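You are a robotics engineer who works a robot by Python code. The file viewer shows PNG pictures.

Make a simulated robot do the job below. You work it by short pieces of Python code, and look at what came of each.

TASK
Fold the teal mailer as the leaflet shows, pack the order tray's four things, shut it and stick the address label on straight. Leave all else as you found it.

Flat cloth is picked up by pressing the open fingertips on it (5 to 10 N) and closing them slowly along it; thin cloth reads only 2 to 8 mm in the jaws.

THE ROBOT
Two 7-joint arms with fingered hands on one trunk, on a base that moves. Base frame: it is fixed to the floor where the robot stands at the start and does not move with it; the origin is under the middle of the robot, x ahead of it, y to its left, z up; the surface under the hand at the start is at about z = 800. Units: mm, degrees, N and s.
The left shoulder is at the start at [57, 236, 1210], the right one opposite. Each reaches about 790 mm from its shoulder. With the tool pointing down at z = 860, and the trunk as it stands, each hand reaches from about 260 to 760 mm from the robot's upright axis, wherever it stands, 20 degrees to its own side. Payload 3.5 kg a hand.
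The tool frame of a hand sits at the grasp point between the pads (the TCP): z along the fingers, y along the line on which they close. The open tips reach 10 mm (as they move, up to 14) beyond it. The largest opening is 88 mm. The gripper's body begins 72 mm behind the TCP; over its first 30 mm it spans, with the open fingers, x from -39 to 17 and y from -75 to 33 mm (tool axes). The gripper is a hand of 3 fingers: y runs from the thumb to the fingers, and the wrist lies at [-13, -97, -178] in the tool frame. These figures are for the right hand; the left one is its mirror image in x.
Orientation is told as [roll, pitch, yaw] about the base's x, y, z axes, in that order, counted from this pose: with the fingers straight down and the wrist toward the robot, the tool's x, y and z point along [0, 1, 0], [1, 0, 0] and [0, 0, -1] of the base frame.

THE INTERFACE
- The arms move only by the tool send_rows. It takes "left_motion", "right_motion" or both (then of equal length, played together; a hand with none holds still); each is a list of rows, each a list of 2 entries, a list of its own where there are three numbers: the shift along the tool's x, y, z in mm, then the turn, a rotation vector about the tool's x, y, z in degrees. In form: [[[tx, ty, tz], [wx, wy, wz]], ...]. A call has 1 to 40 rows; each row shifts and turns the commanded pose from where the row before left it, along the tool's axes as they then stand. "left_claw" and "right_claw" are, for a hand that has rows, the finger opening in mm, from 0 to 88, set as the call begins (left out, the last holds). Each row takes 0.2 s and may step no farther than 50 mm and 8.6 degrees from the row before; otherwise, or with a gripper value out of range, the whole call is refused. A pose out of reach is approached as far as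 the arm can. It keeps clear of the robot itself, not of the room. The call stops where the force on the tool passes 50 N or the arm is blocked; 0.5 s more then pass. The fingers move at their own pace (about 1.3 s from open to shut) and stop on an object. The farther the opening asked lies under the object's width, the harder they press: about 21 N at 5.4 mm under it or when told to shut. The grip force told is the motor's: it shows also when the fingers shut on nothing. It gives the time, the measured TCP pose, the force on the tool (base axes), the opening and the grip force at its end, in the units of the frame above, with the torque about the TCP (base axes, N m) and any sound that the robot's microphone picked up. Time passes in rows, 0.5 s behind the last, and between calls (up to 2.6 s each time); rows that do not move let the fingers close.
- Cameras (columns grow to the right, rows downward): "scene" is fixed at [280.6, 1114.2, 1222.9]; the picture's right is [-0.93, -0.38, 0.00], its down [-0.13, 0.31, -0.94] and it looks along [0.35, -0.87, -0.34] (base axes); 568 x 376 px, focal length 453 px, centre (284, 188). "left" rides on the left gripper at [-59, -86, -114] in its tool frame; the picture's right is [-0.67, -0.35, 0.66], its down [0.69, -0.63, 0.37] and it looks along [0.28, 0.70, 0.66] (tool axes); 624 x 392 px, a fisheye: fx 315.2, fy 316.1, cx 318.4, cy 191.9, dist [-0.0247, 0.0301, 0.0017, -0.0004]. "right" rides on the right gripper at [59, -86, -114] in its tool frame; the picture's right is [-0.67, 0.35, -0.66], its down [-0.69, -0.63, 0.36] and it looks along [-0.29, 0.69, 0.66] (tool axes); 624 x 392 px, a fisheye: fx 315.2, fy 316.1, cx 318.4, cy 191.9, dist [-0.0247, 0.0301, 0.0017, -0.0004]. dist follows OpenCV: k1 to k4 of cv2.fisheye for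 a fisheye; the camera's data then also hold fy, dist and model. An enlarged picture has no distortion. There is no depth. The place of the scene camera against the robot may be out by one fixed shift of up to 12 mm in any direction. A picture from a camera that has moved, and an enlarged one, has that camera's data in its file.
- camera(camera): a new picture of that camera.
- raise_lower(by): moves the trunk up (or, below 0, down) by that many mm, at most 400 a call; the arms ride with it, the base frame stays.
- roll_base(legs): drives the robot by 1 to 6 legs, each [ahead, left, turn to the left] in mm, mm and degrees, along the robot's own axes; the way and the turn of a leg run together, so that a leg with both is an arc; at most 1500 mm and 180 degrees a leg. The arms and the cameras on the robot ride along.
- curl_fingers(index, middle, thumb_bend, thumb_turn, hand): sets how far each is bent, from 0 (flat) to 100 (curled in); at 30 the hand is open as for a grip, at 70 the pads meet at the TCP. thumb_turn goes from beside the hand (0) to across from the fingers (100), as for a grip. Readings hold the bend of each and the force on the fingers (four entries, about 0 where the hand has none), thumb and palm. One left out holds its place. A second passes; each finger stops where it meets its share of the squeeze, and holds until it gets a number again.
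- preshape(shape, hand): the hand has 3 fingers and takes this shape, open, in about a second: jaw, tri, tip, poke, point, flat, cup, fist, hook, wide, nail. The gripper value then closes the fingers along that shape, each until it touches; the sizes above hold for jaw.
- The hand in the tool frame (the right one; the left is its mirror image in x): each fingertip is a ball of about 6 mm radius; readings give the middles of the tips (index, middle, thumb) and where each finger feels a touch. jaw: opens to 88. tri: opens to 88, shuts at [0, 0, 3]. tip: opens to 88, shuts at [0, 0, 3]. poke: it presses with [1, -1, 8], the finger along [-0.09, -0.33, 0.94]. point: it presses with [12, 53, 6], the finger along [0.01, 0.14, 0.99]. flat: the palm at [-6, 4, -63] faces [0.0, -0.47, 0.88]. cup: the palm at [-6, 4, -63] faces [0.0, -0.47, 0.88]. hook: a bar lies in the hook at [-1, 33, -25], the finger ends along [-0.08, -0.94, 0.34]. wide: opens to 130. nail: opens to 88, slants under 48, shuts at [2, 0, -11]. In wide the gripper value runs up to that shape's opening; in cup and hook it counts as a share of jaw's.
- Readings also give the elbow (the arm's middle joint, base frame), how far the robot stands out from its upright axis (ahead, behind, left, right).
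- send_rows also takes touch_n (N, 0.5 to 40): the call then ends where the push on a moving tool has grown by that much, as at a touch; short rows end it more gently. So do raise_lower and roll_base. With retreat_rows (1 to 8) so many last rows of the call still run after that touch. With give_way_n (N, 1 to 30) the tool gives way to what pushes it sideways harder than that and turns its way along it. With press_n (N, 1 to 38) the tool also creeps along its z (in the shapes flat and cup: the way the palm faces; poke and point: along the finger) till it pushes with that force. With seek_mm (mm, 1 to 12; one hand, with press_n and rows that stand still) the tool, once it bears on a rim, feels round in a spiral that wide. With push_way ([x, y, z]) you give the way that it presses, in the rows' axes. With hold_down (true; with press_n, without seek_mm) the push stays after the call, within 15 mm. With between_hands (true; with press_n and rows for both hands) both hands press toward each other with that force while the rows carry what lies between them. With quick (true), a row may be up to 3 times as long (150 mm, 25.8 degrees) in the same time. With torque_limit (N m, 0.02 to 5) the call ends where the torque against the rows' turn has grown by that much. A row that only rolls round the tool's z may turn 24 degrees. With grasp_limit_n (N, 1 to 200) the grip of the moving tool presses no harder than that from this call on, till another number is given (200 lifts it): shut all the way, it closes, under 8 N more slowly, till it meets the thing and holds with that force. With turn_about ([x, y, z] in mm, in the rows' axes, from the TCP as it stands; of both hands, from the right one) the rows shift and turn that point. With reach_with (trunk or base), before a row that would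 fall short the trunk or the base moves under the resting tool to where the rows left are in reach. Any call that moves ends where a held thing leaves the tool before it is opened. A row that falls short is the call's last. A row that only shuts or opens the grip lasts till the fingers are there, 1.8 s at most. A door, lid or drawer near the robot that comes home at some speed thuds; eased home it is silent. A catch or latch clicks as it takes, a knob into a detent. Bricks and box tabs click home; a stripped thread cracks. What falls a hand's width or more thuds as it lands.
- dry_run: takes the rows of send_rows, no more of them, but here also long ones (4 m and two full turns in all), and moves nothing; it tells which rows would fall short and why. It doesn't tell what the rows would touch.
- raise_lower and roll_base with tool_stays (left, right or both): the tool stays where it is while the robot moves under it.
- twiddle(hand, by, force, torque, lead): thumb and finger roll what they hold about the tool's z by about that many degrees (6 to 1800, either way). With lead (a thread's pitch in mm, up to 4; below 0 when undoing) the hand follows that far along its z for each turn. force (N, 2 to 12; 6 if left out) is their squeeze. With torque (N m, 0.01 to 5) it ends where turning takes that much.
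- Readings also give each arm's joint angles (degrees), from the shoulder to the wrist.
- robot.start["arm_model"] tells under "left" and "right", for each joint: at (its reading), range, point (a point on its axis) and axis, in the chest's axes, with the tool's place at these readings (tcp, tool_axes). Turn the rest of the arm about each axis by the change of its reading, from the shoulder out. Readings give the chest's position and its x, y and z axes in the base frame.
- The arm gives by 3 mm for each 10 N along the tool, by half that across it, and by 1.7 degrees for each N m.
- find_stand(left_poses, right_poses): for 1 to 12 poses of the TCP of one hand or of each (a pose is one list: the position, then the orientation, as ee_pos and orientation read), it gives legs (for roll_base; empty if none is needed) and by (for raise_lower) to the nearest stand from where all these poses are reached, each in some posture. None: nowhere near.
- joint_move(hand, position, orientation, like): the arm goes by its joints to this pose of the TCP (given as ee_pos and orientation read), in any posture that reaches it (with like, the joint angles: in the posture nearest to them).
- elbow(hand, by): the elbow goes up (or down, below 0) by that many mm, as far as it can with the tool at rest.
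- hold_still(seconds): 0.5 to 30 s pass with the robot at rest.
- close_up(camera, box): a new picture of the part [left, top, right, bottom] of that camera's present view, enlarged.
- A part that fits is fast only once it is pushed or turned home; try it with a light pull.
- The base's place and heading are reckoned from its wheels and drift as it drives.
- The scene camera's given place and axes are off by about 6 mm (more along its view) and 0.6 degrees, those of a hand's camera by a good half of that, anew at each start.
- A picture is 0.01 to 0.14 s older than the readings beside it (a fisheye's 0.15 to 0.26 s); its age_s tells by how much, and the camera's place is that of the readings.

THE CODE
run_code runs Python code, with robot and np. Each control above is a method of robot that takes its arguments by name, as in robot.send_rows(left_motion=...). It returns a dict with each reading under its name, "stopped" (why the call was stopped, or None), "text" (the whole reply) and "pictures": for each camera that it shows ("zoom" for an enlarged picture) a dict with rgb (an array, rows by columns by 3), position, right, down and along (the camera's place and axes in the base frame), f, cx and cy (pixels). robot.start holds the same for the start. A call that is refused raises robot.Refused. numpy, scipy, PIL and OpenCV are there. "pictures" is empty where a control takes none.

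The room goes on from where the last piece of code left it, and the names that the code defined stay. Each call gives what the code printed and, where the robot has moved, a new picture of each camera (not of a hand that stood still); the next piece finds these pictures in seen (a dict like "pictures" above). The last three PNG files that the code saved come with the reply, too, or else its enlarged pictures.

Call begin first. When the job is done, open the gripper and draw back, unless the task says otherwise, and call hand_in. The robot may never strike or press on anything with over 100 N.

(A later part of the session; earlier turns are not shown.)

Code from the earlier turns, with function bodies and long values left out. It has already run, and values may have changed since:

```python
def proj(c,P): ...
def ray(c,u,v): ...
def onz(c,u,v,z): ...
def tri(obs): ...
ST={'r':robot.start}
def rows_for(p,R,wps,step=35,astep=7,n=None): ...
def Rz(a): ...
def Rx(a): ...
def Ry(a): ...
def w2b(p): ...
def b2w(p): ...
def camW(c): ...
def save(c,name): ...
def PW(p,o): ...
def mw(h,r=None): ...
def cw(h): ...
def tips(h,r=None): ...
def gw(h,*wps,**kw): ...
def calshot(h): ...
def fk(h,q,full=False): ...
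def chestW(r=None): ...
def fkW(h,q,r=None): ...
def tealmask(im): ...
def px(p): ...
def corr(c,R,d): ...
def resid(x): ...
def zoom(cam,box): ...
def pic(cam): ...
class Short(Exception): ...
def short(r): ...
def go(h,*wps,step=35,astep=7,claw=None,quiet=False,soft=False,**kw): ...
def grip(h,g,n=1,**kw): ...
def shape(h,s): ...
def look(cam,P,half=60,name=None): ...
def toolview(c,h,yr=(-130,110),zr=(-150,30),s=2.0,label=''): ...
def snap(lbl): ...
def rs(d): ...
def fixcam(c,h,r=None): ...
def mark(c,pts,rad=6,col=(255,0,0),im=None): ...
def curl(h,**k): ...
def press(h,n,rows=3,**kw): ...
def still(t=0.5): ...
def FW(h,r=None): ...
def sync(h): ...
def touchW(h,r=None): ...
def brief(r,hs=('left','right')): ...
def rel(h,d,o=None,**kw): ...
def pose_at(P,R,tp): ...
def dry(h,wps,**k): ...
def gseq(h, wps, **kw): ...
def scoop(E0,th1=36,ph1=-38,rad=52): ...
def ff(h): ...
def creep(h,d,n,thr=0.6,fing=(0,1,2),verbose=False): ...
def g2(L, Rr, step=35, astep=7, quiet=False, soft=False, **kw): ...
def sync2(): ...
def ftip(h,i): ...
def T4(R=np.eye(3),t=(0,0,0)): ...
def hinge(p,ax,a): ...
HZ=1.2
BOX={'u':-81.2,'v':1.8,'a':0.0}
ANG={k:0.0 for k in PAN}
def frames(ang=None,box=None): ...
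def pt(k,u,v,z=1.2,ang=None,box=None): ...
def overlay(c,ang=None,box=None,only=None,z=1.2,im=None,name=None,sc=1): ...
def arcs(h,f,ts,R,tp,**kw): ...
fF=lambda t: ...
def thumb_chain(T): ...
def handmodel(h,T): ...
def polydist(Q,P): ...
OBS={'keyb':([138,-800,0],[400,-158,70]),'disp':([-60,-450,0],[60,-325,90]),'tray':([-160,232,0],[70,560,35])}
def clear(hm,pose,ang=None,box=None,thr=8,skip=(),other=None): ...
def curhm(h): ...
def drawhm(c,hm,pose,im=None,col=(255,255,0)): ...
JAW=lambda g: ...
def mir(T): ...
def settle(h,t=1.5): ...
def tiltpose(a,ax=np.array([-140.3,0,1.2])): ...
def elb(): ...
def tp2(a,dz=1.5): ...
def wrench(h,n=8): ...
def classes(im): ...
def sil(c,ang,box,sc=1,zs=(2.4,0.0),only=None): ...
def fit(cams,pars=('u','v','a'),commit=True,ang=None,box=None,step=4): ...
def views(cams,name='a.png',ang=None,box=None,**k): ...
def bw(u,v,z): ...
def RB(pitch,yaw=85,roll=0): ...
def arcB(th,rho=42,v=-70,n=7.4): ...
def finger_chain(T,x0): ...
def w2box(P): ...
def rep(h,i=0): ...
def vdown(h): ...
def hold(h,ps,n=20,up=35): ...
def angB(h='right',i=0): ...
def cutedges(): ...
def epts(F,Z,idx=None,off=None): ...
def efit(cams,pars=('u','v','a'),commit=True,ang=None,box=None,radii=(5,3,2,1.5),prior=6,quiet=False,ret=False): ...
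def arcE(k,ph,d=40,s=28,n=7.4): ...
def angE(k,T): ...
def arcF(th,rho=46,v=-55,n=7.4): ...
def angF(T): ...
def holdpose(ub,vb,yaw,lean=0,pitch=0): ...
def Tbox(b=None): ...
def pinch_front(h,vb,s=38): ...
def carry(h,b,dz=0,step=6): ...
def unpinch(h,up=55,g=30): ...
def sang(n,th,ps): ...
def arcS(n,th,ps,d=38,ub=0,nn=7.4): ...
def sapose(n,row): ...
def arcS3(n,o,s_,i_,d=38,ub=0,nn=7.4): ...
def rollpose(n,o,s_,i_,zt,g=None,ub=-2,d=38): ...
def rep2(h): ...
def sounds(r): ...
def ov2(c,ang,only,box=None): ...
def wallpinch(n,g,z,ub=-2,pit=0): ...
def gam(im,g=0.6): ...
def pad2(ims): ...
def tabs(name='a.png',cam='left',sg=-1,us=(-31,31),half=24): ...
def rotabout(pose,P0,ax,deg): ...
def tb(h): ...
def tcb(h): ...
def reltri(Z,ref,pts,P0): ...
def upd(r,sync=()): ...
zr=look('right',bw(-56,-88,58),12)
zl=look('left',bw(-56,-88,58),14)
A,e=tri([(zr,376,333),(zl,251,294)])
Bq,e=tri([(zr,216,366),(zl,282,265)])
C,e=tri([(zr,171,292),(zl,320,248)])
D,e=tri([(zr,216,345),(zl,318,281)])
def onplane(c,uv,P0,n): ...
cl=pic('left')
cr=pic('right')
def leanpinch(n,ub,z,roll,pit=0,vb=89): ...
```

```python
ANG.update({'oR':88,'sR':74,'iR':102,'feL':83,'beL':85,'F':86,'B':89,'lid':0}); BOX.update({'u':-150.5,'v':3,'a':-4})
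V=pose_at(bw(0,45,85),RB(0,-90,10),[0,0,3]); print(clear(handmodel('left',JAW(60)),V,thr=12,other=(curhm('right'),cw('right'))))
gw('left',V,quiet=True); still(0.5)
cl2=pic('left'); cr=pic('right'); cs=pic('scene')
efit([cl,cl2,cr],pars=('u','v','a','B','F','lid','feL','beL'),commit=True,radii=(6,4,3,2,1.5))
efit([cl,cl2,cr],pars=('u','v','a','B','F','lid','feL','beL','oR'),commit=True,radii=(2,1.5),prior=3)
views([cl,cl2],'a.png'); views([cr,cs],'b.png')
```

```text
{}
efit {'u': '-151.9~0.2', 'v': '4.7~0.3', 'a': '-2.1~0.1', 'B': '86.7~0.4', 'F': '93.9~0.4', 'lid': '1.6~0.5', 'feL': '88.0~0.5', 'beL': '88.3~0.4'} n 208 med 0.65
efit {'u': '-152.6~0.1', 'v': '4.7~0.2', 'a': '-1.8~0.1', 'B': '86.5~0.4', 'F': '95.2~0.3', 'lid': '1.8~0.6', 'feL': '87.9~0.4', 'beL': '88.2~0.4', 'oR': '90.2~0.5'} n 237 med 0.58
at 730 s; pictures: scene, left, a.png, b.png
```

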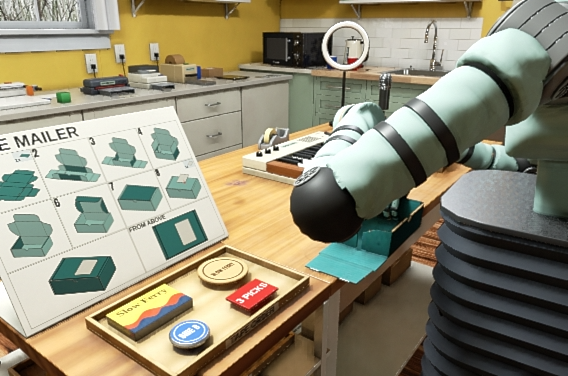

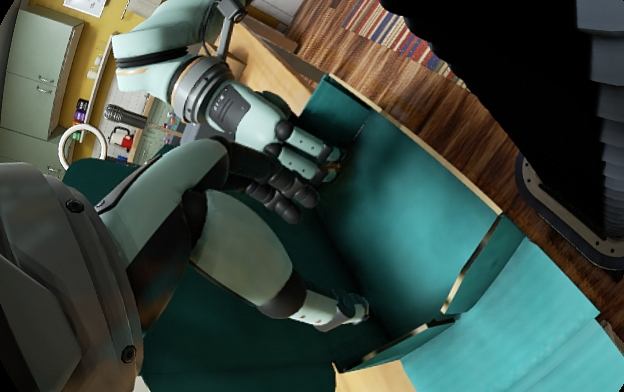

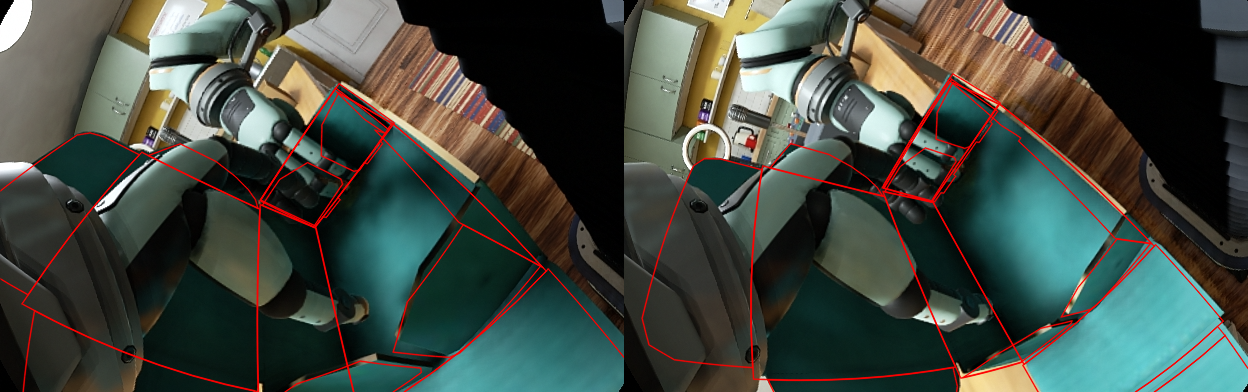

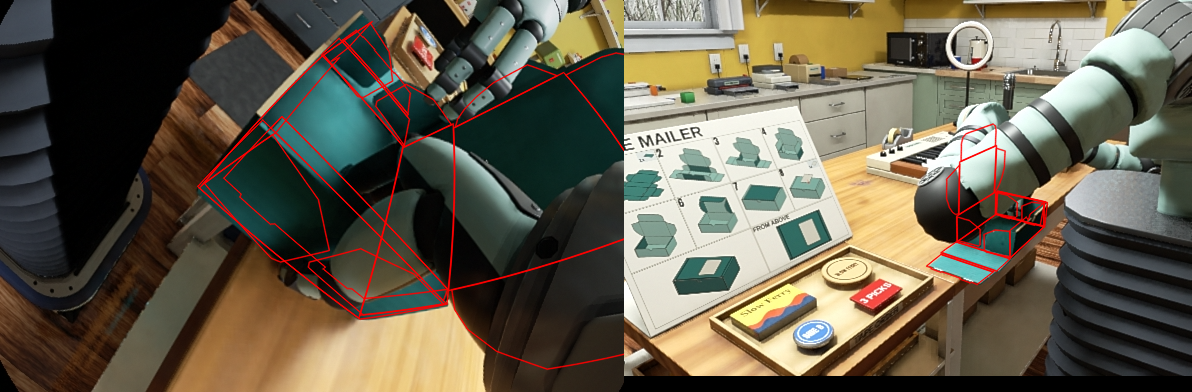

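```python
ANG['F']=85
efit([cl,cl2,cr,cs],pars=('u','v','a','B','F','lid','feL','beL','oR'),commit=True,radii=(3,2,1.5),prior=4)
views([cl,cl2],'a.png')
for ub,lean in ((10,8),):
    ps=pose_at(bw(ub,38,9),RB(0,-88,lean),[0,0,3]); print(ub,lean,clear(handmodel('left',JAW(40)),ps,thr=14))
for roll in (32,40,48):
  for pit in (0,6):
    ps=leanpinch('R',30,18,roll,pit); print(roll,pit,clear(handmodel('right',JAW(10)),ps,thr=9,skip=('idxtip','midtip','thumbtip')))
```

```text
efit {'u': '-153.9~0.1', 'v': '3.4~0.2', 'a': '-0.6~0.0', 'B': '87.2~0.3', 'F': '84.1~0.3', 'lid': '0.9~0.5', 'feL': '83.9~0.4', 'beL': '85.9~0.3', 'oR': '91.5~0.5'} n 380 med 0.56
10 8 {'idx-base': 12.2, 'midtip-base': -0.5, 'idxtip-base': 1.4, 'thumbtip-base': 1.5, 'mid-base': 7.9, 'midtip-table': 1.9, 'idxtip-table': 3.8, 'thumbtip-table': 3.9, 'mid-table': 10.3}
32 0 {'thumb-beR': 8.4, 'idx-beR': 7.5, 'thenar-oR': 8.0, 'thumb-oR': 6.7, 'thenar-sR': 8.3, 'idx-iR': 0.7, 'mid-iR': 8.7}
32 6 {'thumb-beR': 6.4, 'idx-beR': 8.8, 'thenar-oR': 3.4, 'thumb-oR': 4.7, 'thenar-sR': 3.3, 'thumb-sR': 7.7, 'thenar-iR': 7.6, 'idx-iR': 1.9}
40 0 {'thenar-feR': 8.0, 'thumb-beR': 8.4, 'idx-beR': 7.5, 'thenar-oR': 5.9, 'thumb-oR': 6.6, 'palm-oR': 8.9, 'thenar-sR': 6.6, 'palm-sR': 4.5, 'idx-iR': 0.6, 'palm-iR': 5.2, 'mid-iR': 8.8}
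40 6 {'thenar-feR': 4.5, 'thumb-feR': 6.5, 'thumb-beR': 6.4, 'idx-beR': 8.8, 'thenar-oR': 0.1, 'thumb-oR': 4.6, 'thenar-sR': 0.5, 'thumb-sR': 8.6, 'palm-sR': 7.9, 'thenar-iR': 5.4, 'idx-iR': 1.8, 'palm-iR': 7.8}
48 0 {'thenar-feR': 3.5, 'thumb-feR': 7.8, 'palm-feR': 3.8, 'thumb-beR': 8.4, 'idx-beR': 7.5, 'thenar-oR': 5.2, 'thumb-oR': 6.6, 'palm-oR': 0.9, 'thenar-sR': 6.2, 'palm-sR': -3.9, 'idx-iR': 0.5, 'palm-iR': -3.4, 'mid-iR': 8.8}
48 6 {'thenar-feR': -1.8, 'thumb-feR': 2.9, 'palm-feR': 7.3, 'thumb-beR': 6.4, 'idx-beR': 8.8, 'thenar-oR': -1.6, 'thumb-oR': 4.6, 'palm-oR': 4.3, 'thenar-sR': -0.7, 'palm-sR': -0.8, 'thenar-iR': 4.7, 'idx-iR': 1.8, 'palm-iR': -0.4}
at 730 s; pictures: a.png
```

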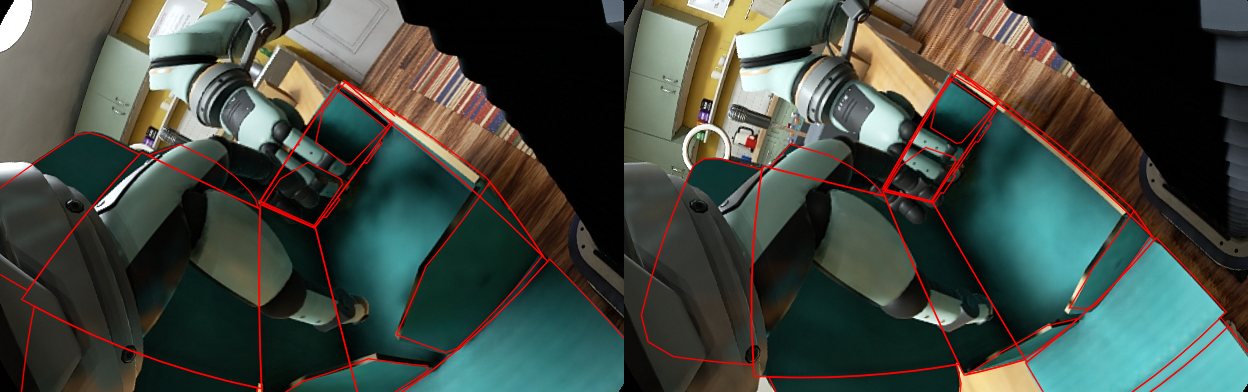

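```python
ps=pose_at(bw(10,38,9),RB(0,-88,8),[0,0,3])
grip('left',40,n=3)
hold('left',ps,20,up=30)
sync('right'); grip('right',22,n=2)
gw('right',leanpinch('R',5,26,5),leanpinch('R',18,30,20),leanpinch('R',28,30,38),step=10,astep=5)
rep2('right'); print(ST['r']['right_finger forces'])
z=look('left',bw(0,-88,45),75); save(gam(z['rgb']),'a.png')
```

```text
t=736.2 l: p=[-143.4   38.7   14.1] o=[  8.3  -0.9 -88.5] F=[ 1.2  1.2 18.8] gap=39.6 ff=[15.5, 0.0, 0.1, 0.0, 5.0, 0.0] touch=[[-149.1, 11.3, 2.6], None, [-146.9, 69.6, 3.7]]
t=741.2 r: p=[-127.2  -85.    30. ] o=[-38.1  -0.2  89.7] F=[-0.2  0.6 -0.5] gap=23.4 ff=[0.4, 0.0, 0.0, 0.0, 0.0, 0.1] touch=[[-129.4, -72.9, 22.9], None, None]
  tips(box) [ 25.6 -70.6  24.9] [  29.  -106.3   27.8] gap 23.4 ff [0.4 0.  0. ] F [-0.2  0.6 -0.5]
[0.4, 0.0, 0.0, 0.0, 0.0, 0.1]
at 741 s; pictures: scene, right, left, a.png
```

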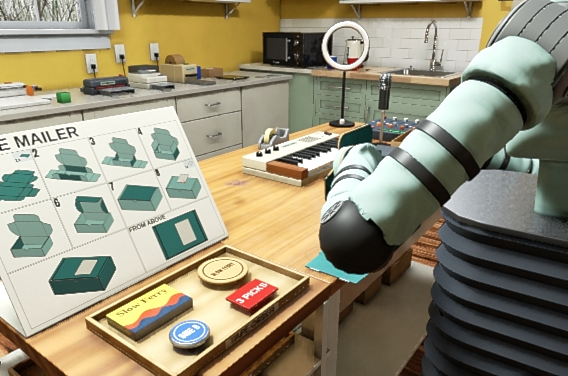

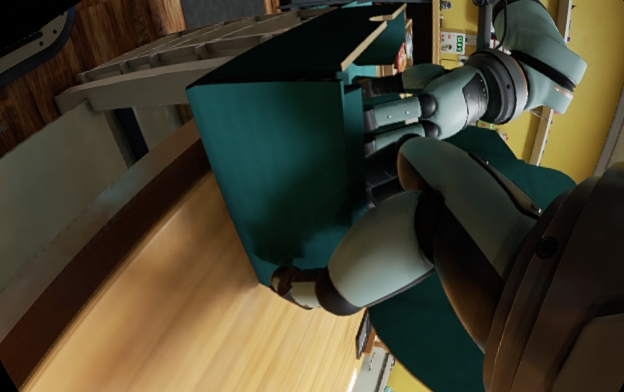

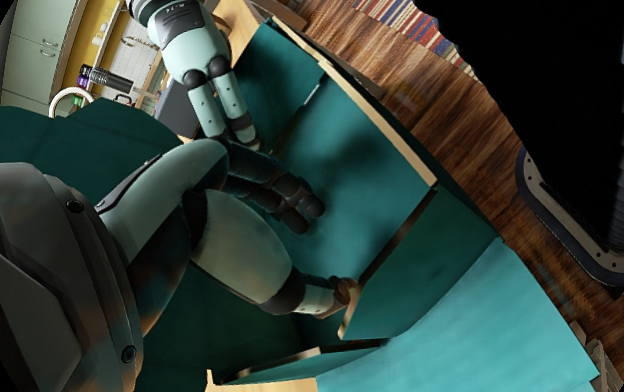

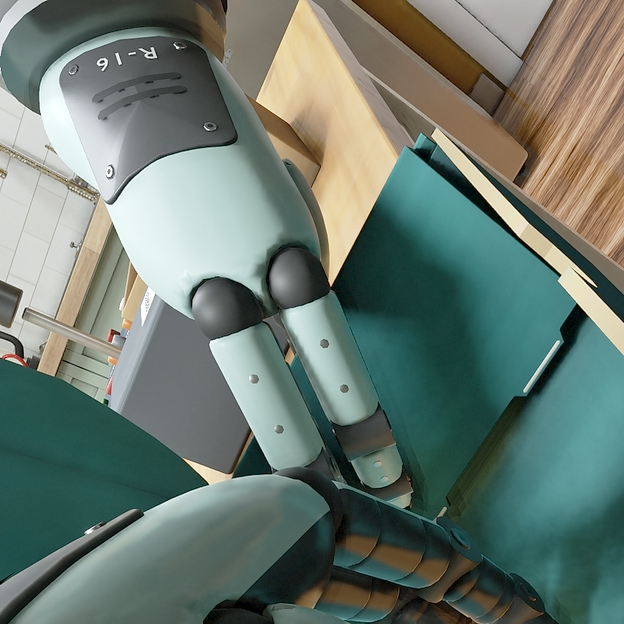

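```python
for z_ in (26,23,21,19,17.5,16):
    r=gw('right',leanpinch('R',28,z_,38),quiet=True,soft=True)
    print(z_,tb('right')[0],r['right_finger forces'],FW('right'))
    if FW('right')[2]>2.5: break
z=look('right',bw(-15,-88,62),35); zl=look('left',bw(-20,-88,35),50); save(gam(pad2([z['rgb'],zl['rgb']])),'a.png')
```

```text
26 [ 24.6 -70.8  21.4] [0.4, 0.1, 0.0, 0.1, 0.0, 0.0] [-0.3  0.4 -0.7]
23 [ 24.  -71.7  17.7] [0.5, 0.1, 0.1, 0.1, 0.0, 0.0] [-0.7  0.1  0.7]
21 [ 25.9 -70.8  16.4] [0.3, 0.0, 0.0, 0.1, 0.0, 0.1] [ 0.  -0.1 -0.2]
19 [ 24.7 -71.7  15.2] [0.5, 0.0, 0.0, 0.0, 0.1, 0.1] [-0.9  0.6  0.9]
17.5 [ 24.2 -71.6  13.7] [0.4, 0.1, 0.0, 0.1, 0.1, 0.0] [0.5 0.6 0.9]
16 [ 24.3 -72.1  10.9] [0.3, 0.1, 0.0, 0.0, 0.1, 0.0] [-0.4  0.4 -0.1]
at 745 s; pictures: scene, right, a.png
```

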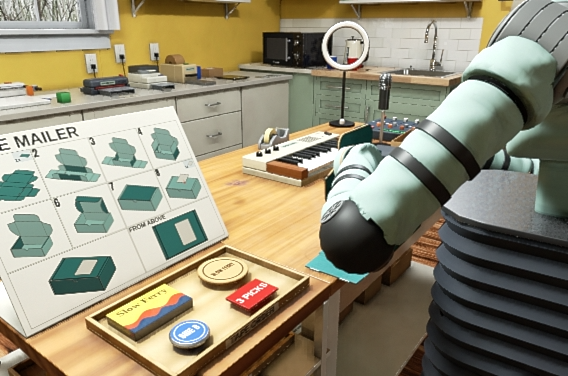

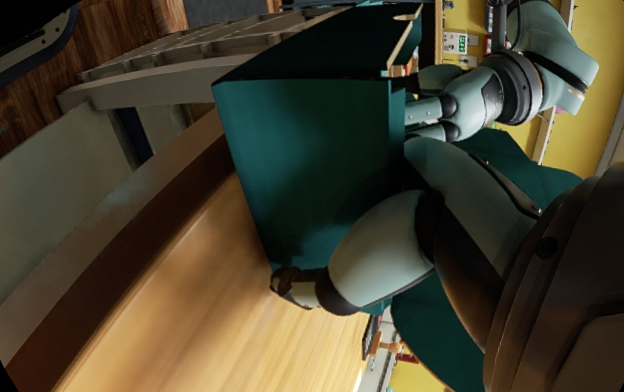

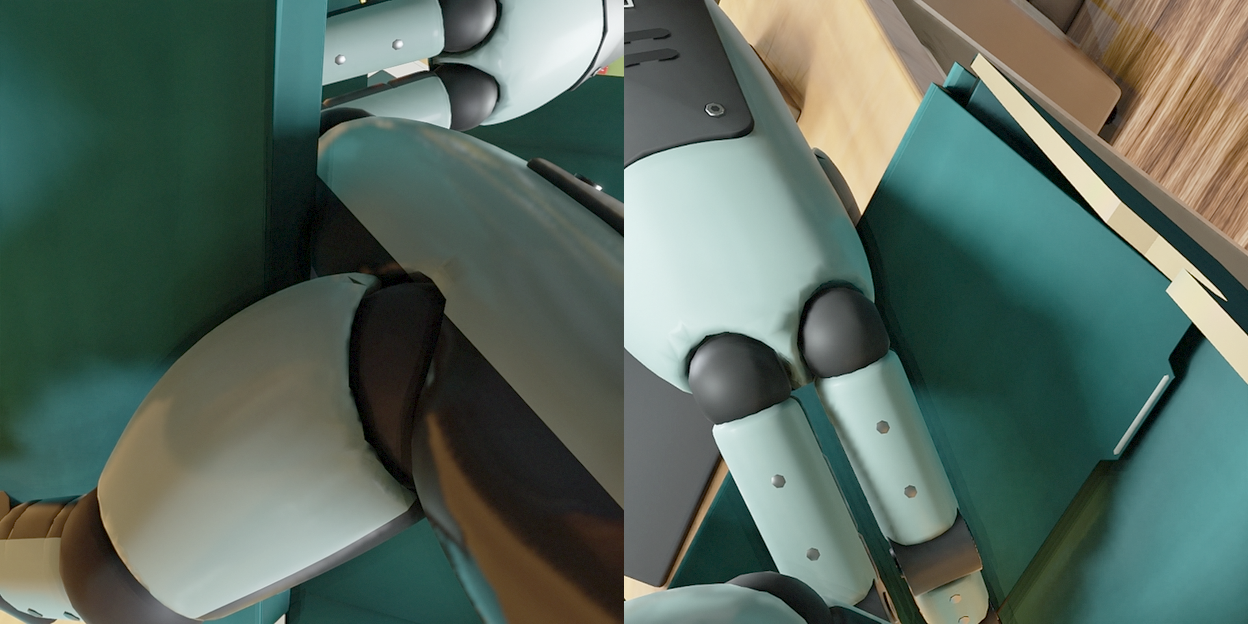

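```python
gw('right',leanpinch('R',28,26,38),leanpinch('R',30,26,46),quiet=True,step=8,astep=4)
for z_ in (23,21,19.5,18):
    r=gw('right',leanpinch('R',30,z_,46),quiet=True,soft=True)
    print(z_,tb('right')[0],r['right_finger forces'],FW('right'))
    if FW('right')[2]>2.0: break
r=grip('right',0,n=6,grasp_limit_n=8); rep2('right'); print(r['right_finger forces'])
z=look('right',bw(-15,-88,62),35); zl=look('left',bw(-35,-86,3),22); save(gam(pad2([z['rgb'],zl['rgb']])),'a.png')
```

```text
23 [ 26.6 -73.1  18.9] [0.5, 0.0, 0.1, 0.1, 0.1, 0.1] [0.5 0.1 0.3]
21 [ 26.  -71.3  17.9] [0.3, 0.0, 0.0, 0.0, 0.0, 0.0] [-1.4  0.3  0. ]
19.5 [ 27.1 -72.2  15.4] [0.4, 0.0, 0.0, 0.1, 0.0, 0.7] [0.2 0.4 1.6]
18 [ 25.5 -72.4  13.4] [0.2, 0.0, 0.0, 0.0, 0.0, 3.2] [-0.9  1.   2.6]
  tips(box) [ 28.1 -81.   14.6] [  31.6 -101.2   17.6] gap 11.1 ff [0.7 0.4 5.8] F [0.3 0.3 3.7]
[0.7, 0.4, 0.0, 0.0, 5.8, 6.4]
at 751 s; pictures: scene, right, a.png
```

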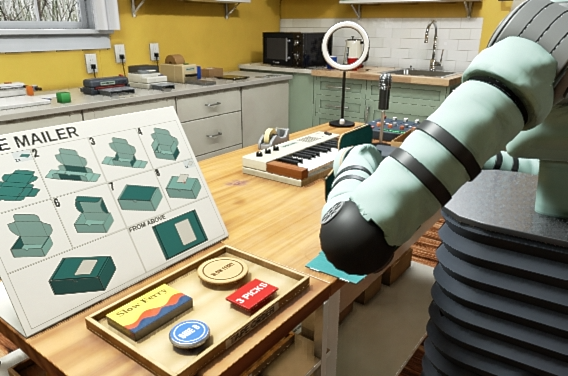

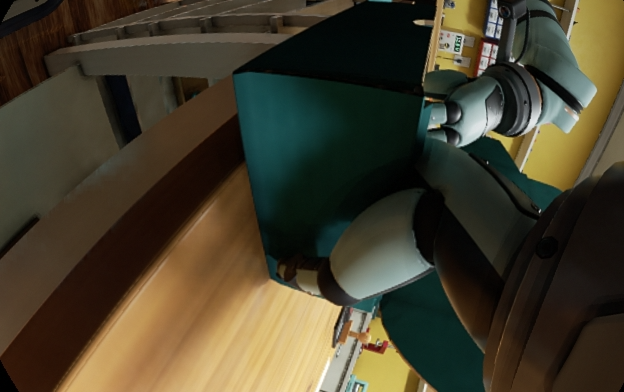

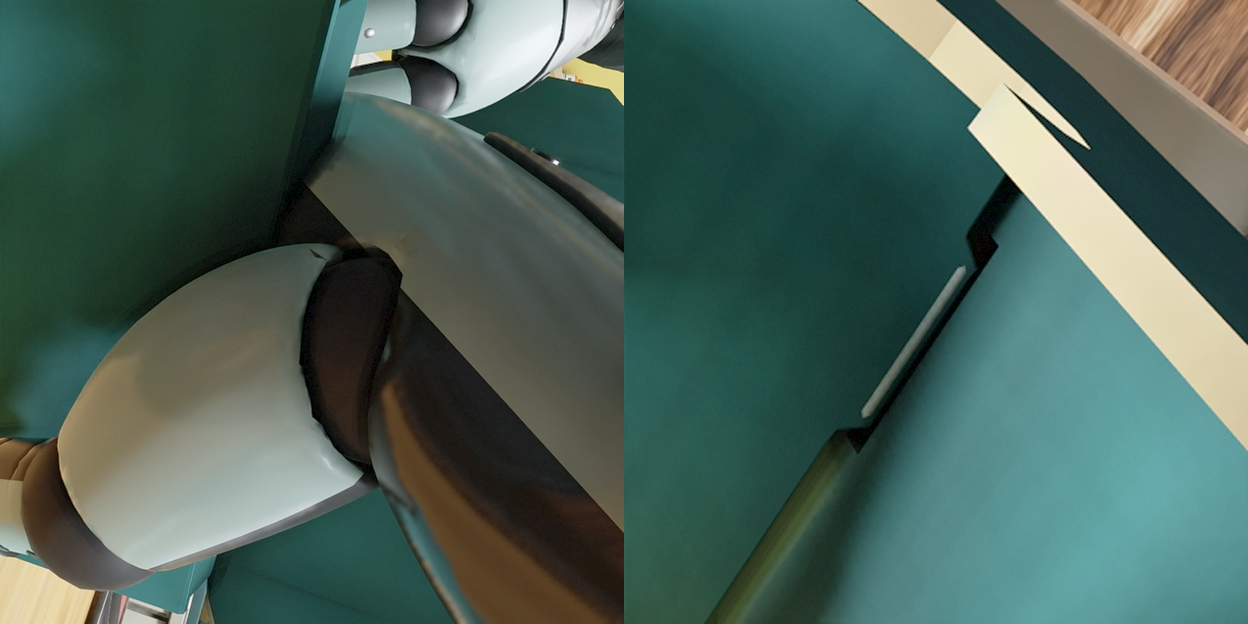

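```python
ims=[]
for i in range(9):
    r=rel('right',[0,0,-1.3],quiet=True,soft=True)
    print(i,tb('right')[0],r['right_finger forces'],FW('right'),'| L',FW('left'))
    if i in (3,) : ims.append(look('left',bw(-35,-86,3),22)['rgb'])
    if FW('right')[2]>28: break
ims.append(look('left',bw(-35,-86,3),22)['rgb'])
save(gam(pad2(ims)),'a.png')
z=look('right',bw(-25,-88,62),35); save(gam(z['rgb']),'b.png')
```

```text
0 [ 27.8 -81.3  14.2] [0.7, 0.5, 0.1, 0.0, 5.8, 8.5] [0.9 0.6 7.5] | L [ 1.2 -1.2 21.9]
1 [ 27.4 -82.   13.1] [0.8, 1.2, 0.1, 0.0, 7.2, 10.2] [-0.4 -0.2 10.8] | L [ 2.4 -2.  20. ]
2 [ 27.1 -81.9  12.7] [0.6, 1.3, 0.0, 0.1, 7.7, 11.8] [ 0.4 -0.  14.2] | L [ 1.2 -2.9 21.8]
3 [ 26.  -81.4  13. ] [0.6, 0.9, 0.0, 0.0, 7.8, 12.5] [ 0.9 -0.4 15.9] | L [ 1.1 -0.5 21. ]
4 [ 26.  -81.6  12.9] [0.8, 1.3, 0.0, 0.0, 8.1, 12.8] [ 0.4 -0.  15.7] | L [-0.7  0.7 20. ]
  !! heard : click, click
5 [ 25.5 -82.3  11.6] [1.3, 0.9, 0.1, 0.1, 7.9, 14.0] [ 0.6 -0.7 17.7] | L [-0.2 -1.  17.8]
6 [ 25.5 -82.2  11.5] [1.3, 0.9, 0.1, 0.1, 8.1, 16.3] [ 1.3  1.3 19.8] | L [-0.9 -1.4 18.1]
7 [ 25.2 -81.6  11.6] [1.3, 0.9, 0.0, 0.1, 8.1, 18.9] [ 1.9  0.7 23.8] | L [ 0.  -1.  18.9]
8 [ 25.2 -81.3  11.2] [1.1, 0.7, 0.1, 0.0, 9.0, 21.3] [-0.2 -1.4 26.7] | L [ 0.4 -2.1 19.4]
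at 757 s; pictures: scene, right, a.png, b.png
```

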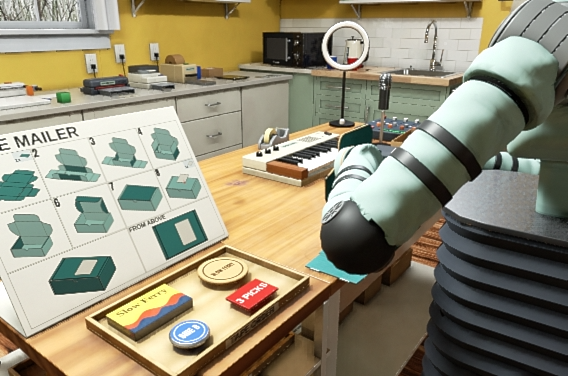

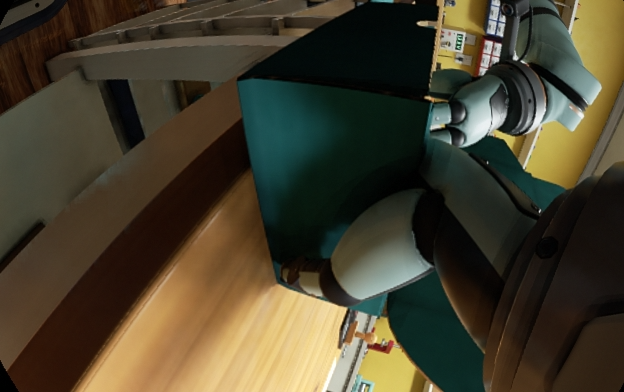

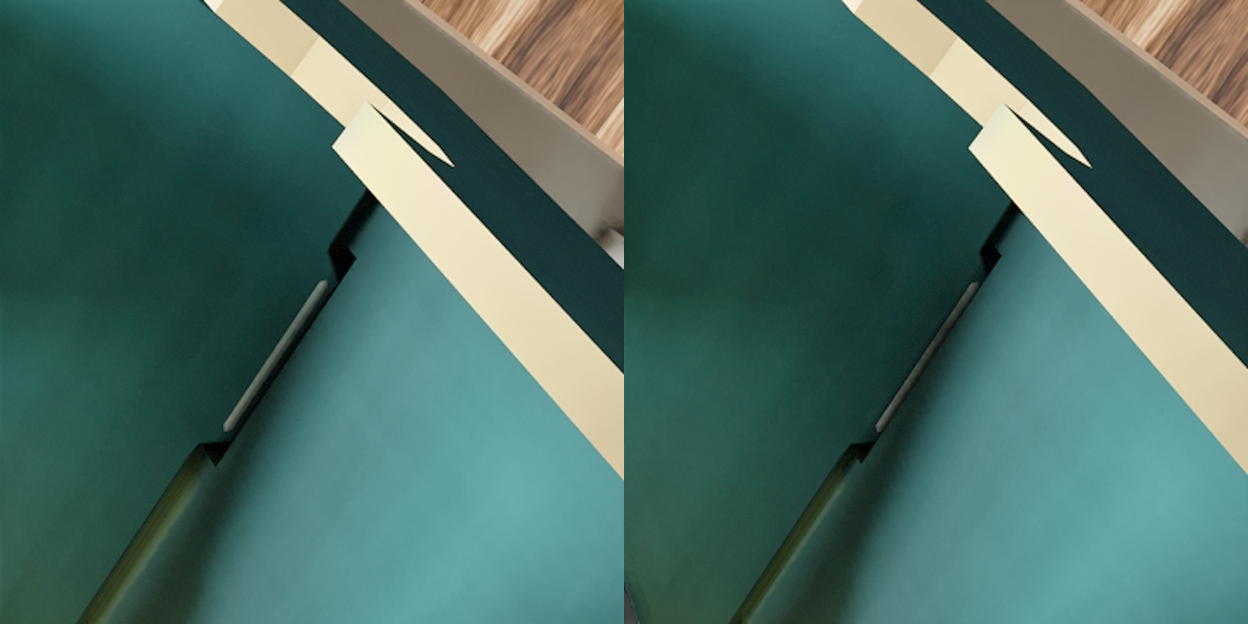

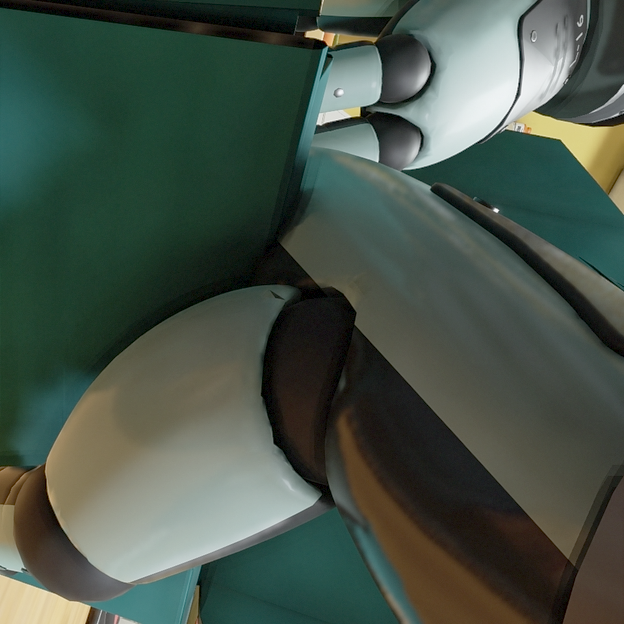

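```python
r=rel('right',[0,0,14],quiet=True,soft=True,step=4,claw=30); still(0.5); sync('right'); rep2('right')
gw('right',leanpinch('R',24,50,38),leanpinch('R',10,85,10),step=15,astep=6,quiet=True)
cl=pic('left'); cr=pic('right')
efit([cl,cr],pars=('u','v','a','B','F','lid','oR','feL','beL'),ang={'sR':86,'iR':94},commit=True,radii=(3,2,1.5),prior=4)
zs=tabs('a.png'); views([cl,cr],'b.png')
```

```text
tips(box) [ 26.1 -67.7  16.7] [  28.9 -110.4   21.2] gap 29.4 ff [0. 0. 0.] F [-0.5 -0.2  0.2]
efit {'u': '-153.8~0.1', 'v': '3.3~0.2', 'a': '-0.5~0.1', 'B': '87.2~0.4', 'F': '82.8~1.0', 'lid': '1.0~0.5', 'oR': '94.5~1.0', 'feL': '83.3~0.5', 'beL': '85.9~0.4'} n 202 med 0.68
at 761 s; pictures: scene, right, a.png, b.png
```

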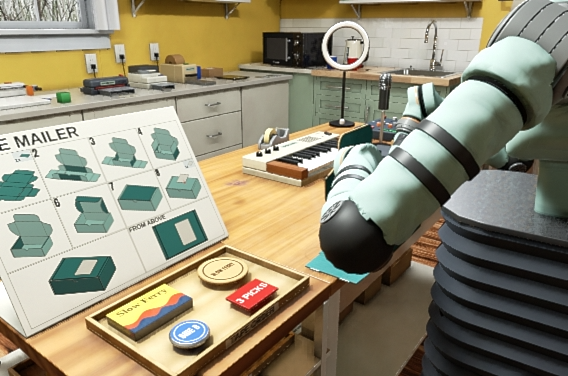

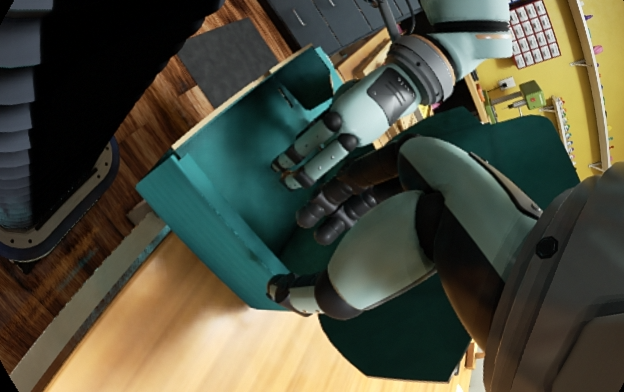

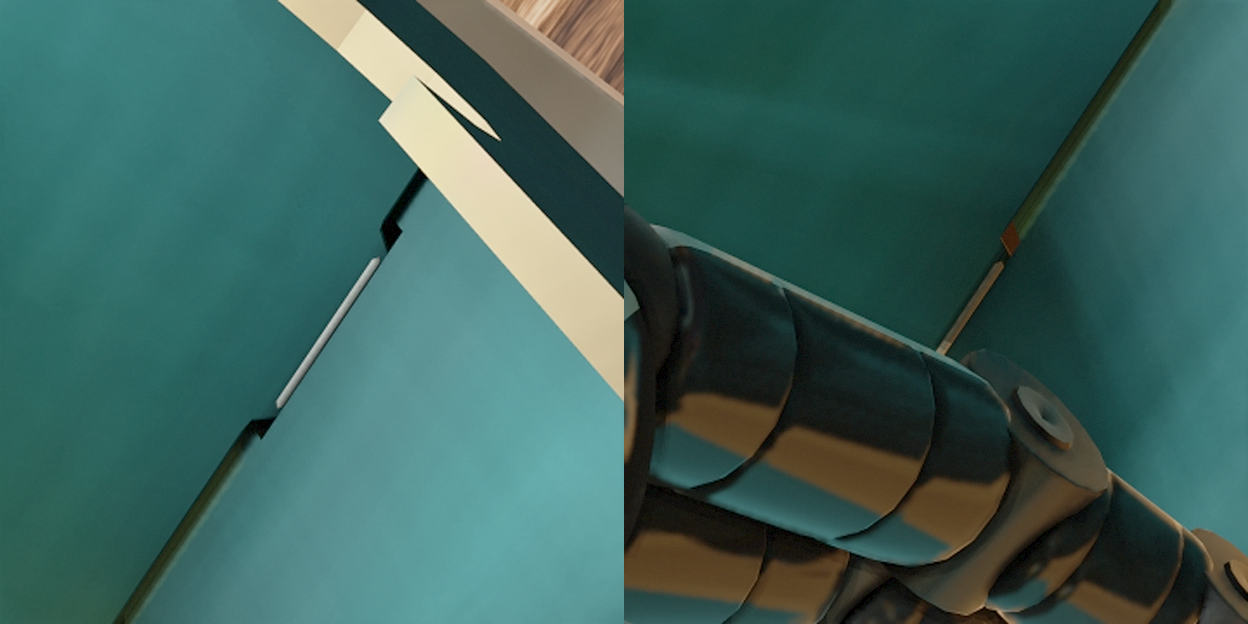

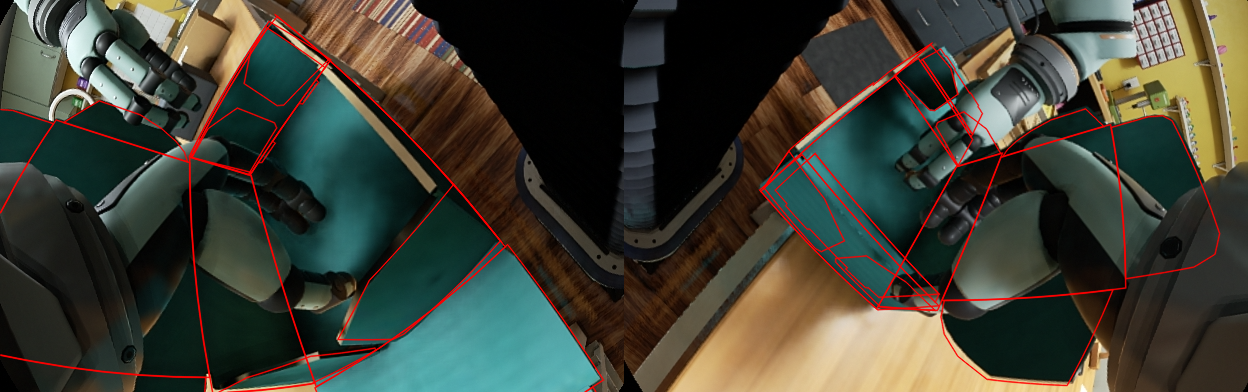

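```python
ANG.update({'sR':84,'iR':95,'oR':92,'F':85,'feR':90,'beR':90})
sync('left'); rel('left',[0,0,25],soft=True,step=10,quiet=True); sync('left')
gw('left',(cw('left')[0]+[-10,0,55],cw('left')[1]),([-170,190,120],[0,0,-75]),quiet=True)
grip('right',40,n=2,grasp_limit_n=25); sync('right')
HP=pose_at(bw(5,-42,9),RB(0,88,5),[0,0,3]); print(clear(handmodel('right',JAW(40)),HP,sang('L',90,100),thr=10,skip=('idxtip','midtip','thumbtip')))
gw('right',(HP[0]+[0,0,80],HP[1]),quiet=True); hold('right',HP,20)
shape('left','flat'); settle('left',2); TI=ftip('left',0); TM=ftip('left',1); hmL=curhm('left')
cs=[pic('left'),pic('right'),look('scene',[-140,60,60],150)]; efit(cs,('u','v','a','F','B','feL','beL'),radii=(3,2,1.5)); views(cs[:2],'a.png'); views(cs[2:],'b.png')
print(OBS)
UB=-35
SA=[(0,0,50,UB,-12),(6,4,46,UB,-12),(14,10,42,UB,-14),(24,17,40,-25,-16),(36,22,38,-15,-16),(50,24,38,-5,-14),(64,25,38,5,-12),(78,26,38,8,-8),(89,30,38,8,-5),(90,48,38,8,-2),(90,66,38,8,0),(90,84,38,8,3),(90,100,38,8,6)]
st=[pose_at(bw(UB,245,50),RB(-12,-88),TM),pose_at(bw(UB,238,-14),RB(-12,-88),TM),pose_at(bw(UB,210,-14),RB(-12,-88),TM)]
print([(s[0]+s[1]@TM).round() for s in st])
for s in st: print(clear(hmL,s,thr=14))
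for row in SA: print(row,clear(hmL,sapose('L',row),sang('L',*row[:2]),thr=6,other=(curhm('right'),mw('right'))))
dry('left',st+[sapose('L',r) for r in SA],step=48,astep=8.4);
```

```text
t=762.1 STOP=stopped in row 3 (left hand): the held thing left the tool; the commanded pose is now the measured one l: p=[-144.7   40.5   15.5] o=[  8.3  -0.3 -88.7] F=[0.4 0.2 0.1] gap=39.7 ff=[0.0, 0.0, 0.0, 0.1, 0.0, 0.1]
{'mid-base': 9.4, 'thumb-feR': 7.5, 'thumb-beR': 7.6, 'thenar-oR': 5.2, 'thumb-oR': 4.3, 'thenar-sR': 0.2, 'thumb-sR': -0.9, 'thenar-iR': 0.3, 'thumb-iR': -2.2}
t=772.0 r: p=[-149.6  -37.2   12.9] o=[-5.1  0.  87.3] F=[ 1.  -1.3 18. ] gap=39.0 ff=[9.6, 0.0, 0.1, 0.1, 10.7, 0.1] touch=[[-155.6, -10.8, 2.8], None, [-152.4, -68.5, 3.3]]
left flat [[-9.2, 78.2, -17.4], [9.0, 87.6, -12.9], [-40.1, 44.2, -37.5]] [2.0, 1.0, 34.0, 18.0] 0.0
left [[-9.9, 81.2, -21.6], [9.5, 89.4, -16.4], [-33.9, 47.8, -40.4]] [0.0, 0.0, 70.0, 0.0] 0.0
efit {'u': '-153.8~0.1', 'v': '3.3~0.2', 'a': '-0.4~0.1', 'F': '85.0~0.2', 'B': '87.6~0.1', 'feL': '82.1~0.5', 'beL': '85.5~0.4'} n 366 med 0.61
{'keyb': ([146, -800, 0], [400, -155, 70]), 'disp': ([-75, -470, 0], [55, -347, 75]), 'tray': ([-160, 232, 0], [70, 560, 35])}
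[array([-187.,  249.,   50.]), array([-187.,  242.,  -14.]), array([-187.,  214.,  -14.])]
{}
{'midtip-table': 0.3, 'mid-table': 0.0, 'wrist-tray': 7.8, 'palm-tray': 12.0}
{'idx-iL': 7.5, 'midtip-iL': 1.6, 'idxtip-iL': 5.1, 'mid-iL': 1.6, 'midtip-table': 0.5, 'mid-table': 0.2, 'wrist-tray': 7.9, 'palm-tray': 12.2}
(0, 0, 50, -35, -12) {'idx-iL': 5.8, 'midtip-iL': -4.0, 'idxtip-iL': -1.8, 'mid-iL': -3.4, 'midtip-table': 0.6, 'mid-table': 0.6}
(6, 4, 46, -35, -12) {'idx-iL': 3.2, 'midtip-iL': -5.8, 'idxtip-iL': -1.5, 'mid-iL': -5.8, 'midtip-table': 5.6}
(14, 10, 42, -35, -14) {'idx-iL': 1.5, 'midtip-iL': -2.2, 'idxtip-iL': -1.0, 'mid-iL': -2.2}
(24, 17, 40, -25, -16) {'idx-iL': 4.4, 'midtip-iL': 0.2, 'idxtip-iL': 3.6, 'mid-iL': 2.5}
(36, 22, 38, -15, -16) {'midtip-iL': 0.2}
(50, 24, 38, -5, -14) {'midtip-iL': 0.2}
(64, 25, 38, 5, -12) {'midtip-iL': 0.2}
(78, 26, 38, 8, -8) {'midtip-iL': 0.2}
(89, 30, 38, 8, -5) {'midtip-iL': 0.2}
(90, 48, 38, 8, -2) {'midtip-iL': 0.2}
(90, 66, 38, 8, 0) {'midtip-iL': 0.2}
(90, 84, 38, 8, 3) {'midtip-iL': 0.2}
(90, 100, 38, 8, 6) {'midtip-iL': 0.2, 'idxtip-iL': 4.9}
20 every row is in reach
left fingertips at the last pose, as now bent (base frame): [[416.0, 255.0, 871.0], [433.0, 243.0, 867.0], [398.0, 291.0, 894.0]]
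at 775 s; pictures: scene, right, left, a.png, b.png
```

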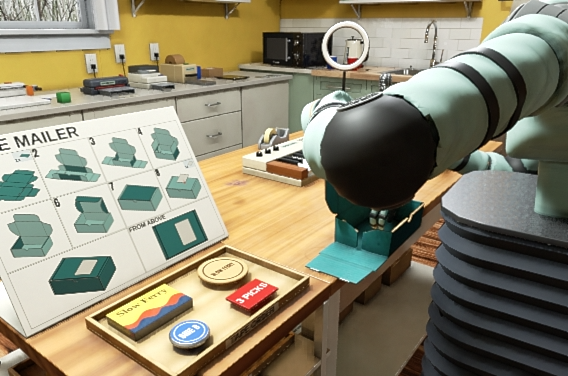

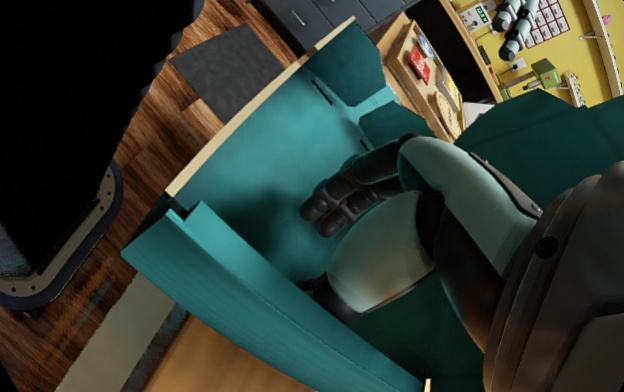

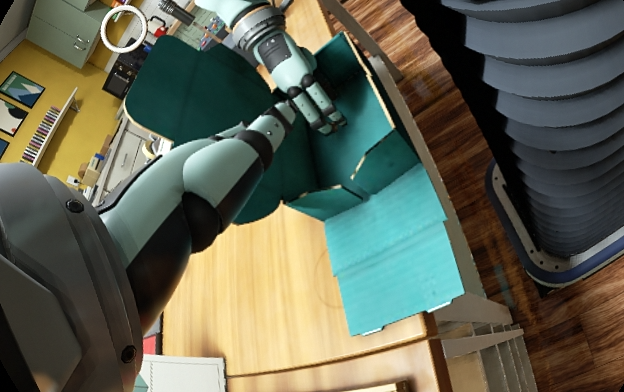

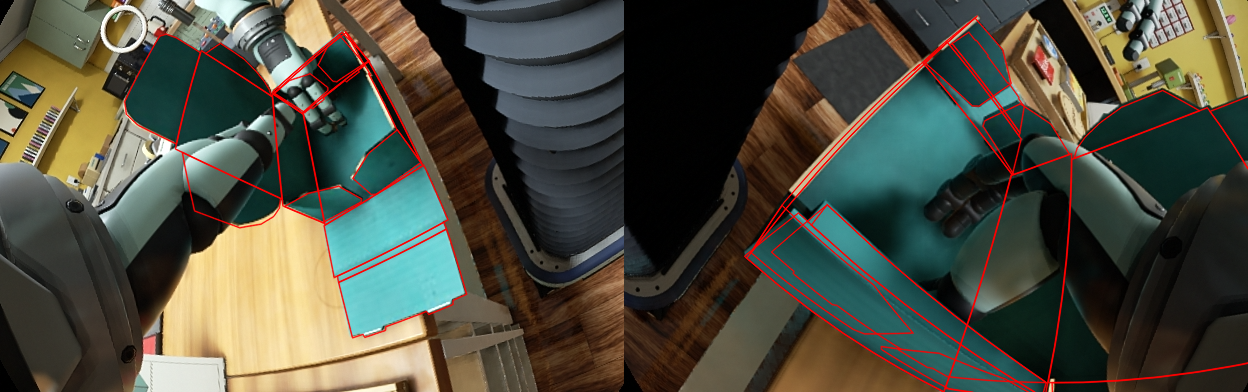

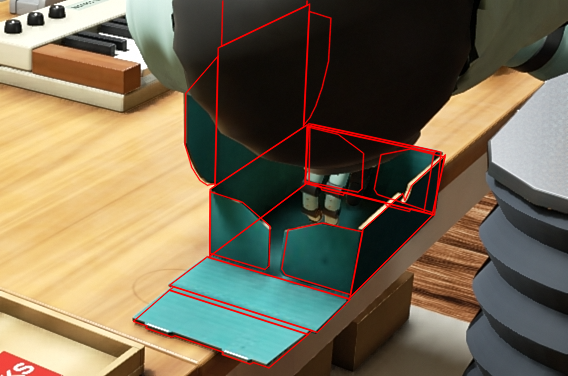

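```python
sync('left'); gw('left',st[0],quiet=True); sync('left'); elb()
gw('left',st[1],step=12); elb(); sync('left'); gw('left',st[2],step=7); rep('left',1)
for row in SA[1:6]:
    gw('left',sapose('L',row),step=5,quiet=True,soft=True); print(row,end=''); rep('left',1)
cs=[pic('left'),pic('right')]; efit(cs,('u','v','a','oL','sL','iL'),ang=sang('L',50,24),prior=15,radii=(8,4,2,1.5)); views(cs)
```

```text
{'left': ([-437.0, 525.0, 307.0], [-4.2, 75.6, -23.1, 103.8, 141.7, -67.7, -80.6]), 'right': ([-368.0, -312.0, 106.0], [10.3, 15.7, -30.3, 118.0, 71.4, -99.7, -13.9])}
t=780.0 l: p=[-200.4  322.9  -45.8] o=[ -0.2 -12.  -88.8] F=[ 0.2  1.  -1.1] gap=80.6 ff=[0.0, 0.1, 0.1, 0.0, 0.0, 0.0]
{'left': ([-427.0, 501.0, 258.0], [-0.7, 66.3, -28.5, 95.7, 135.2, -68.3, -83.2]), 'right': ([-368.0, -312.0, 106.0], [10.4, 15.7, -30.5, 118.1, 71.1, -100.1, -13.3])}
t=781.8 l: p=[-199.   298.9  -49. ] o=[ -0.2 -12.1 -88.2] F=[0.  0.3 0. ] gap=80.6 ff=[0.1, 0.0, 0.0, 0.0, 0.0, 0.0]
  tip [-186.9  215.2  -14.3] box [-34.5 211.6 -14.3] ff [0.1 0.  0. ] F [0.  0.3 0. ] touch [] other [14.   0.   5.1]
(6, 4, 46, -35, -12)  tip [-186.6  209.1    7.1] box [-34.2 205.6   7.1] ff [0.1 0.4 0. ] F [ 0.5 -1.3 -0.3] touch [None, [-188.5, 218.6, 21.4], None] other [13.7  0.   5.9]
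(14, 10, 42, -35, -14)  tip [-188.1  202.8   24.8] box [-35.6 199.2  24.8] ff [0.  0.6 0. ] F [-0.5 -0.2 -1.3] touch [None, [-188.7, 213.4, 38.7], None] other [12.4  0.   6.7]
(24, 17, 40, -25, -16)  tip [-178.8  194.1   46.6] box [-26.3 190.6  46.6] ff [0.  0.8 0. ] F [-0.3  0.3 -0.7] touch [None, [-180.5, 191.7, 53.5], None] other [ 9.7  0.1 11. ]
(36, 22, 38, -15, -16)  tip [-167.2  177.    70.8] box [-14.6 173.6  70.8] ff [0.  1.1 0.1] F [-0.8  0.3 -0.9] touch [None, [-167.4, 173.2, 75.5], None] other [11.2  0.1  8.7]
(50, 24, 38, -5, -14)  tip [-158.1  159.    81.4] box [ -5.4 155.6  81.4] ff [0.  0.9 0. ] F [-0.1  1.2 -1.1] touch [None, [-160.5, 153.0, 84.0], None] other [11.1  0.   9.3]
efit {'u': '-152.9~0.1', 'v': '3.4~0.2', 'a': '-0.1~0.1', 'oL': '53.6~4.1', 'sL': '0.6~13.9', 'iL': '7.7~13.1'} n 178 med 0.75
at 790 s; pictures: scene, left, a.png
```

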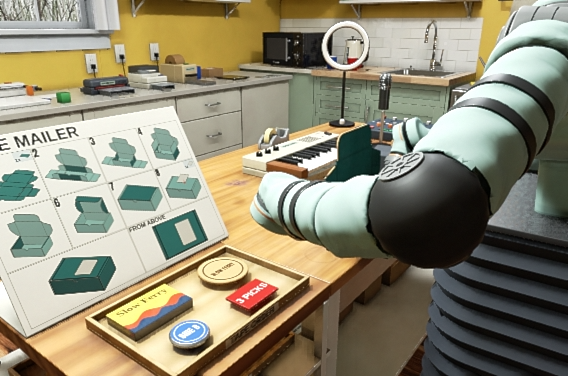

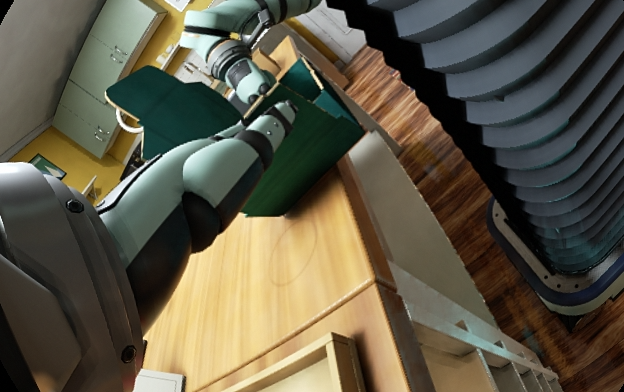

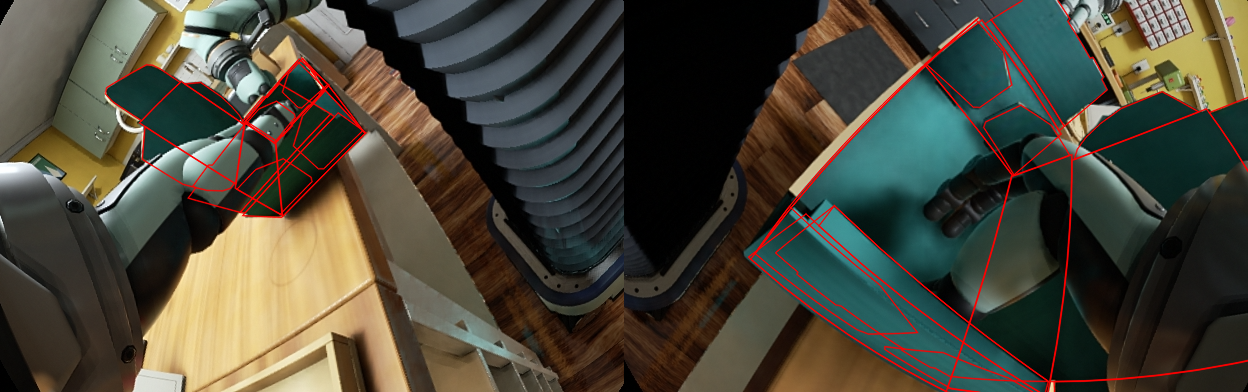

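```python
for row in SA[6:10]:
    gw('left',sapose('L',row),step=5,quiet=True,soft=True); print(row,end=''); rep('left',1)
cs=[pic('left'),pic('right')]; efit(cs,('u','v','a','oL','sL','iL','F','B','lid'),ang=sang('L',89,46),prior=10,radii=(6,4,2,1.5)); views(cs)
look('right',bw(0,88,55),70,'b.png');
```

```text
(64, 25, 38, 5, -12)  tip [-148.5  131.6  103.5] box [  4.1 128.1 103.5] ff [0.  0.8 0.1] F [0.5 1.3 0.9] touch [None, [-151.9, 124.9, 103.1], None] other [15.4  0.   4.4]
(78, 26, 38, 8, -8)  tip [-142.3  108.   102.2] box [ 10.3 104.6 102.2] ff [0.  0.9 0. ] F [0.3 0.6 0.6] touch [None, [-146.0, 101.7, 104.0], None] other [11.7  0.   7.7]
(89, 30, 38, 8, -5)  tip [-143.2   85.9  102.8] box [  9.5  82.5 102.8] ff [0.  1.5 0.1] F [-0.6  1.1  0.1] touch [None, [-145.6, 79.5, 102.3], None] other [15.1  0.1  4.8]
(90, 48, 38, 8, -2)  tip [-143.8   69.6   99.3] box [ 9.  66.2 99.3] ff [0.  2.1 0.1] F [-0.1  1.3 -0.2] touch [None, [-145.7, 64.3, 98.6], None] other [10.2  0.  10.5]
efit {'u': '-154.1~0.2', 'v': '4.8~0.2', 'a': '-0.1~0.1', 'oL': '92.7~0.8', 'sL': '-6.5~10.0', 'iL': '47.8~9.3', 'F': '86.4~0.9', 'B': '88.7~0.3', 'lid': '-2.2~0.5'} n 207 med 0.59
at 796 s; pictures: scene, left, a.png, b.png
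```

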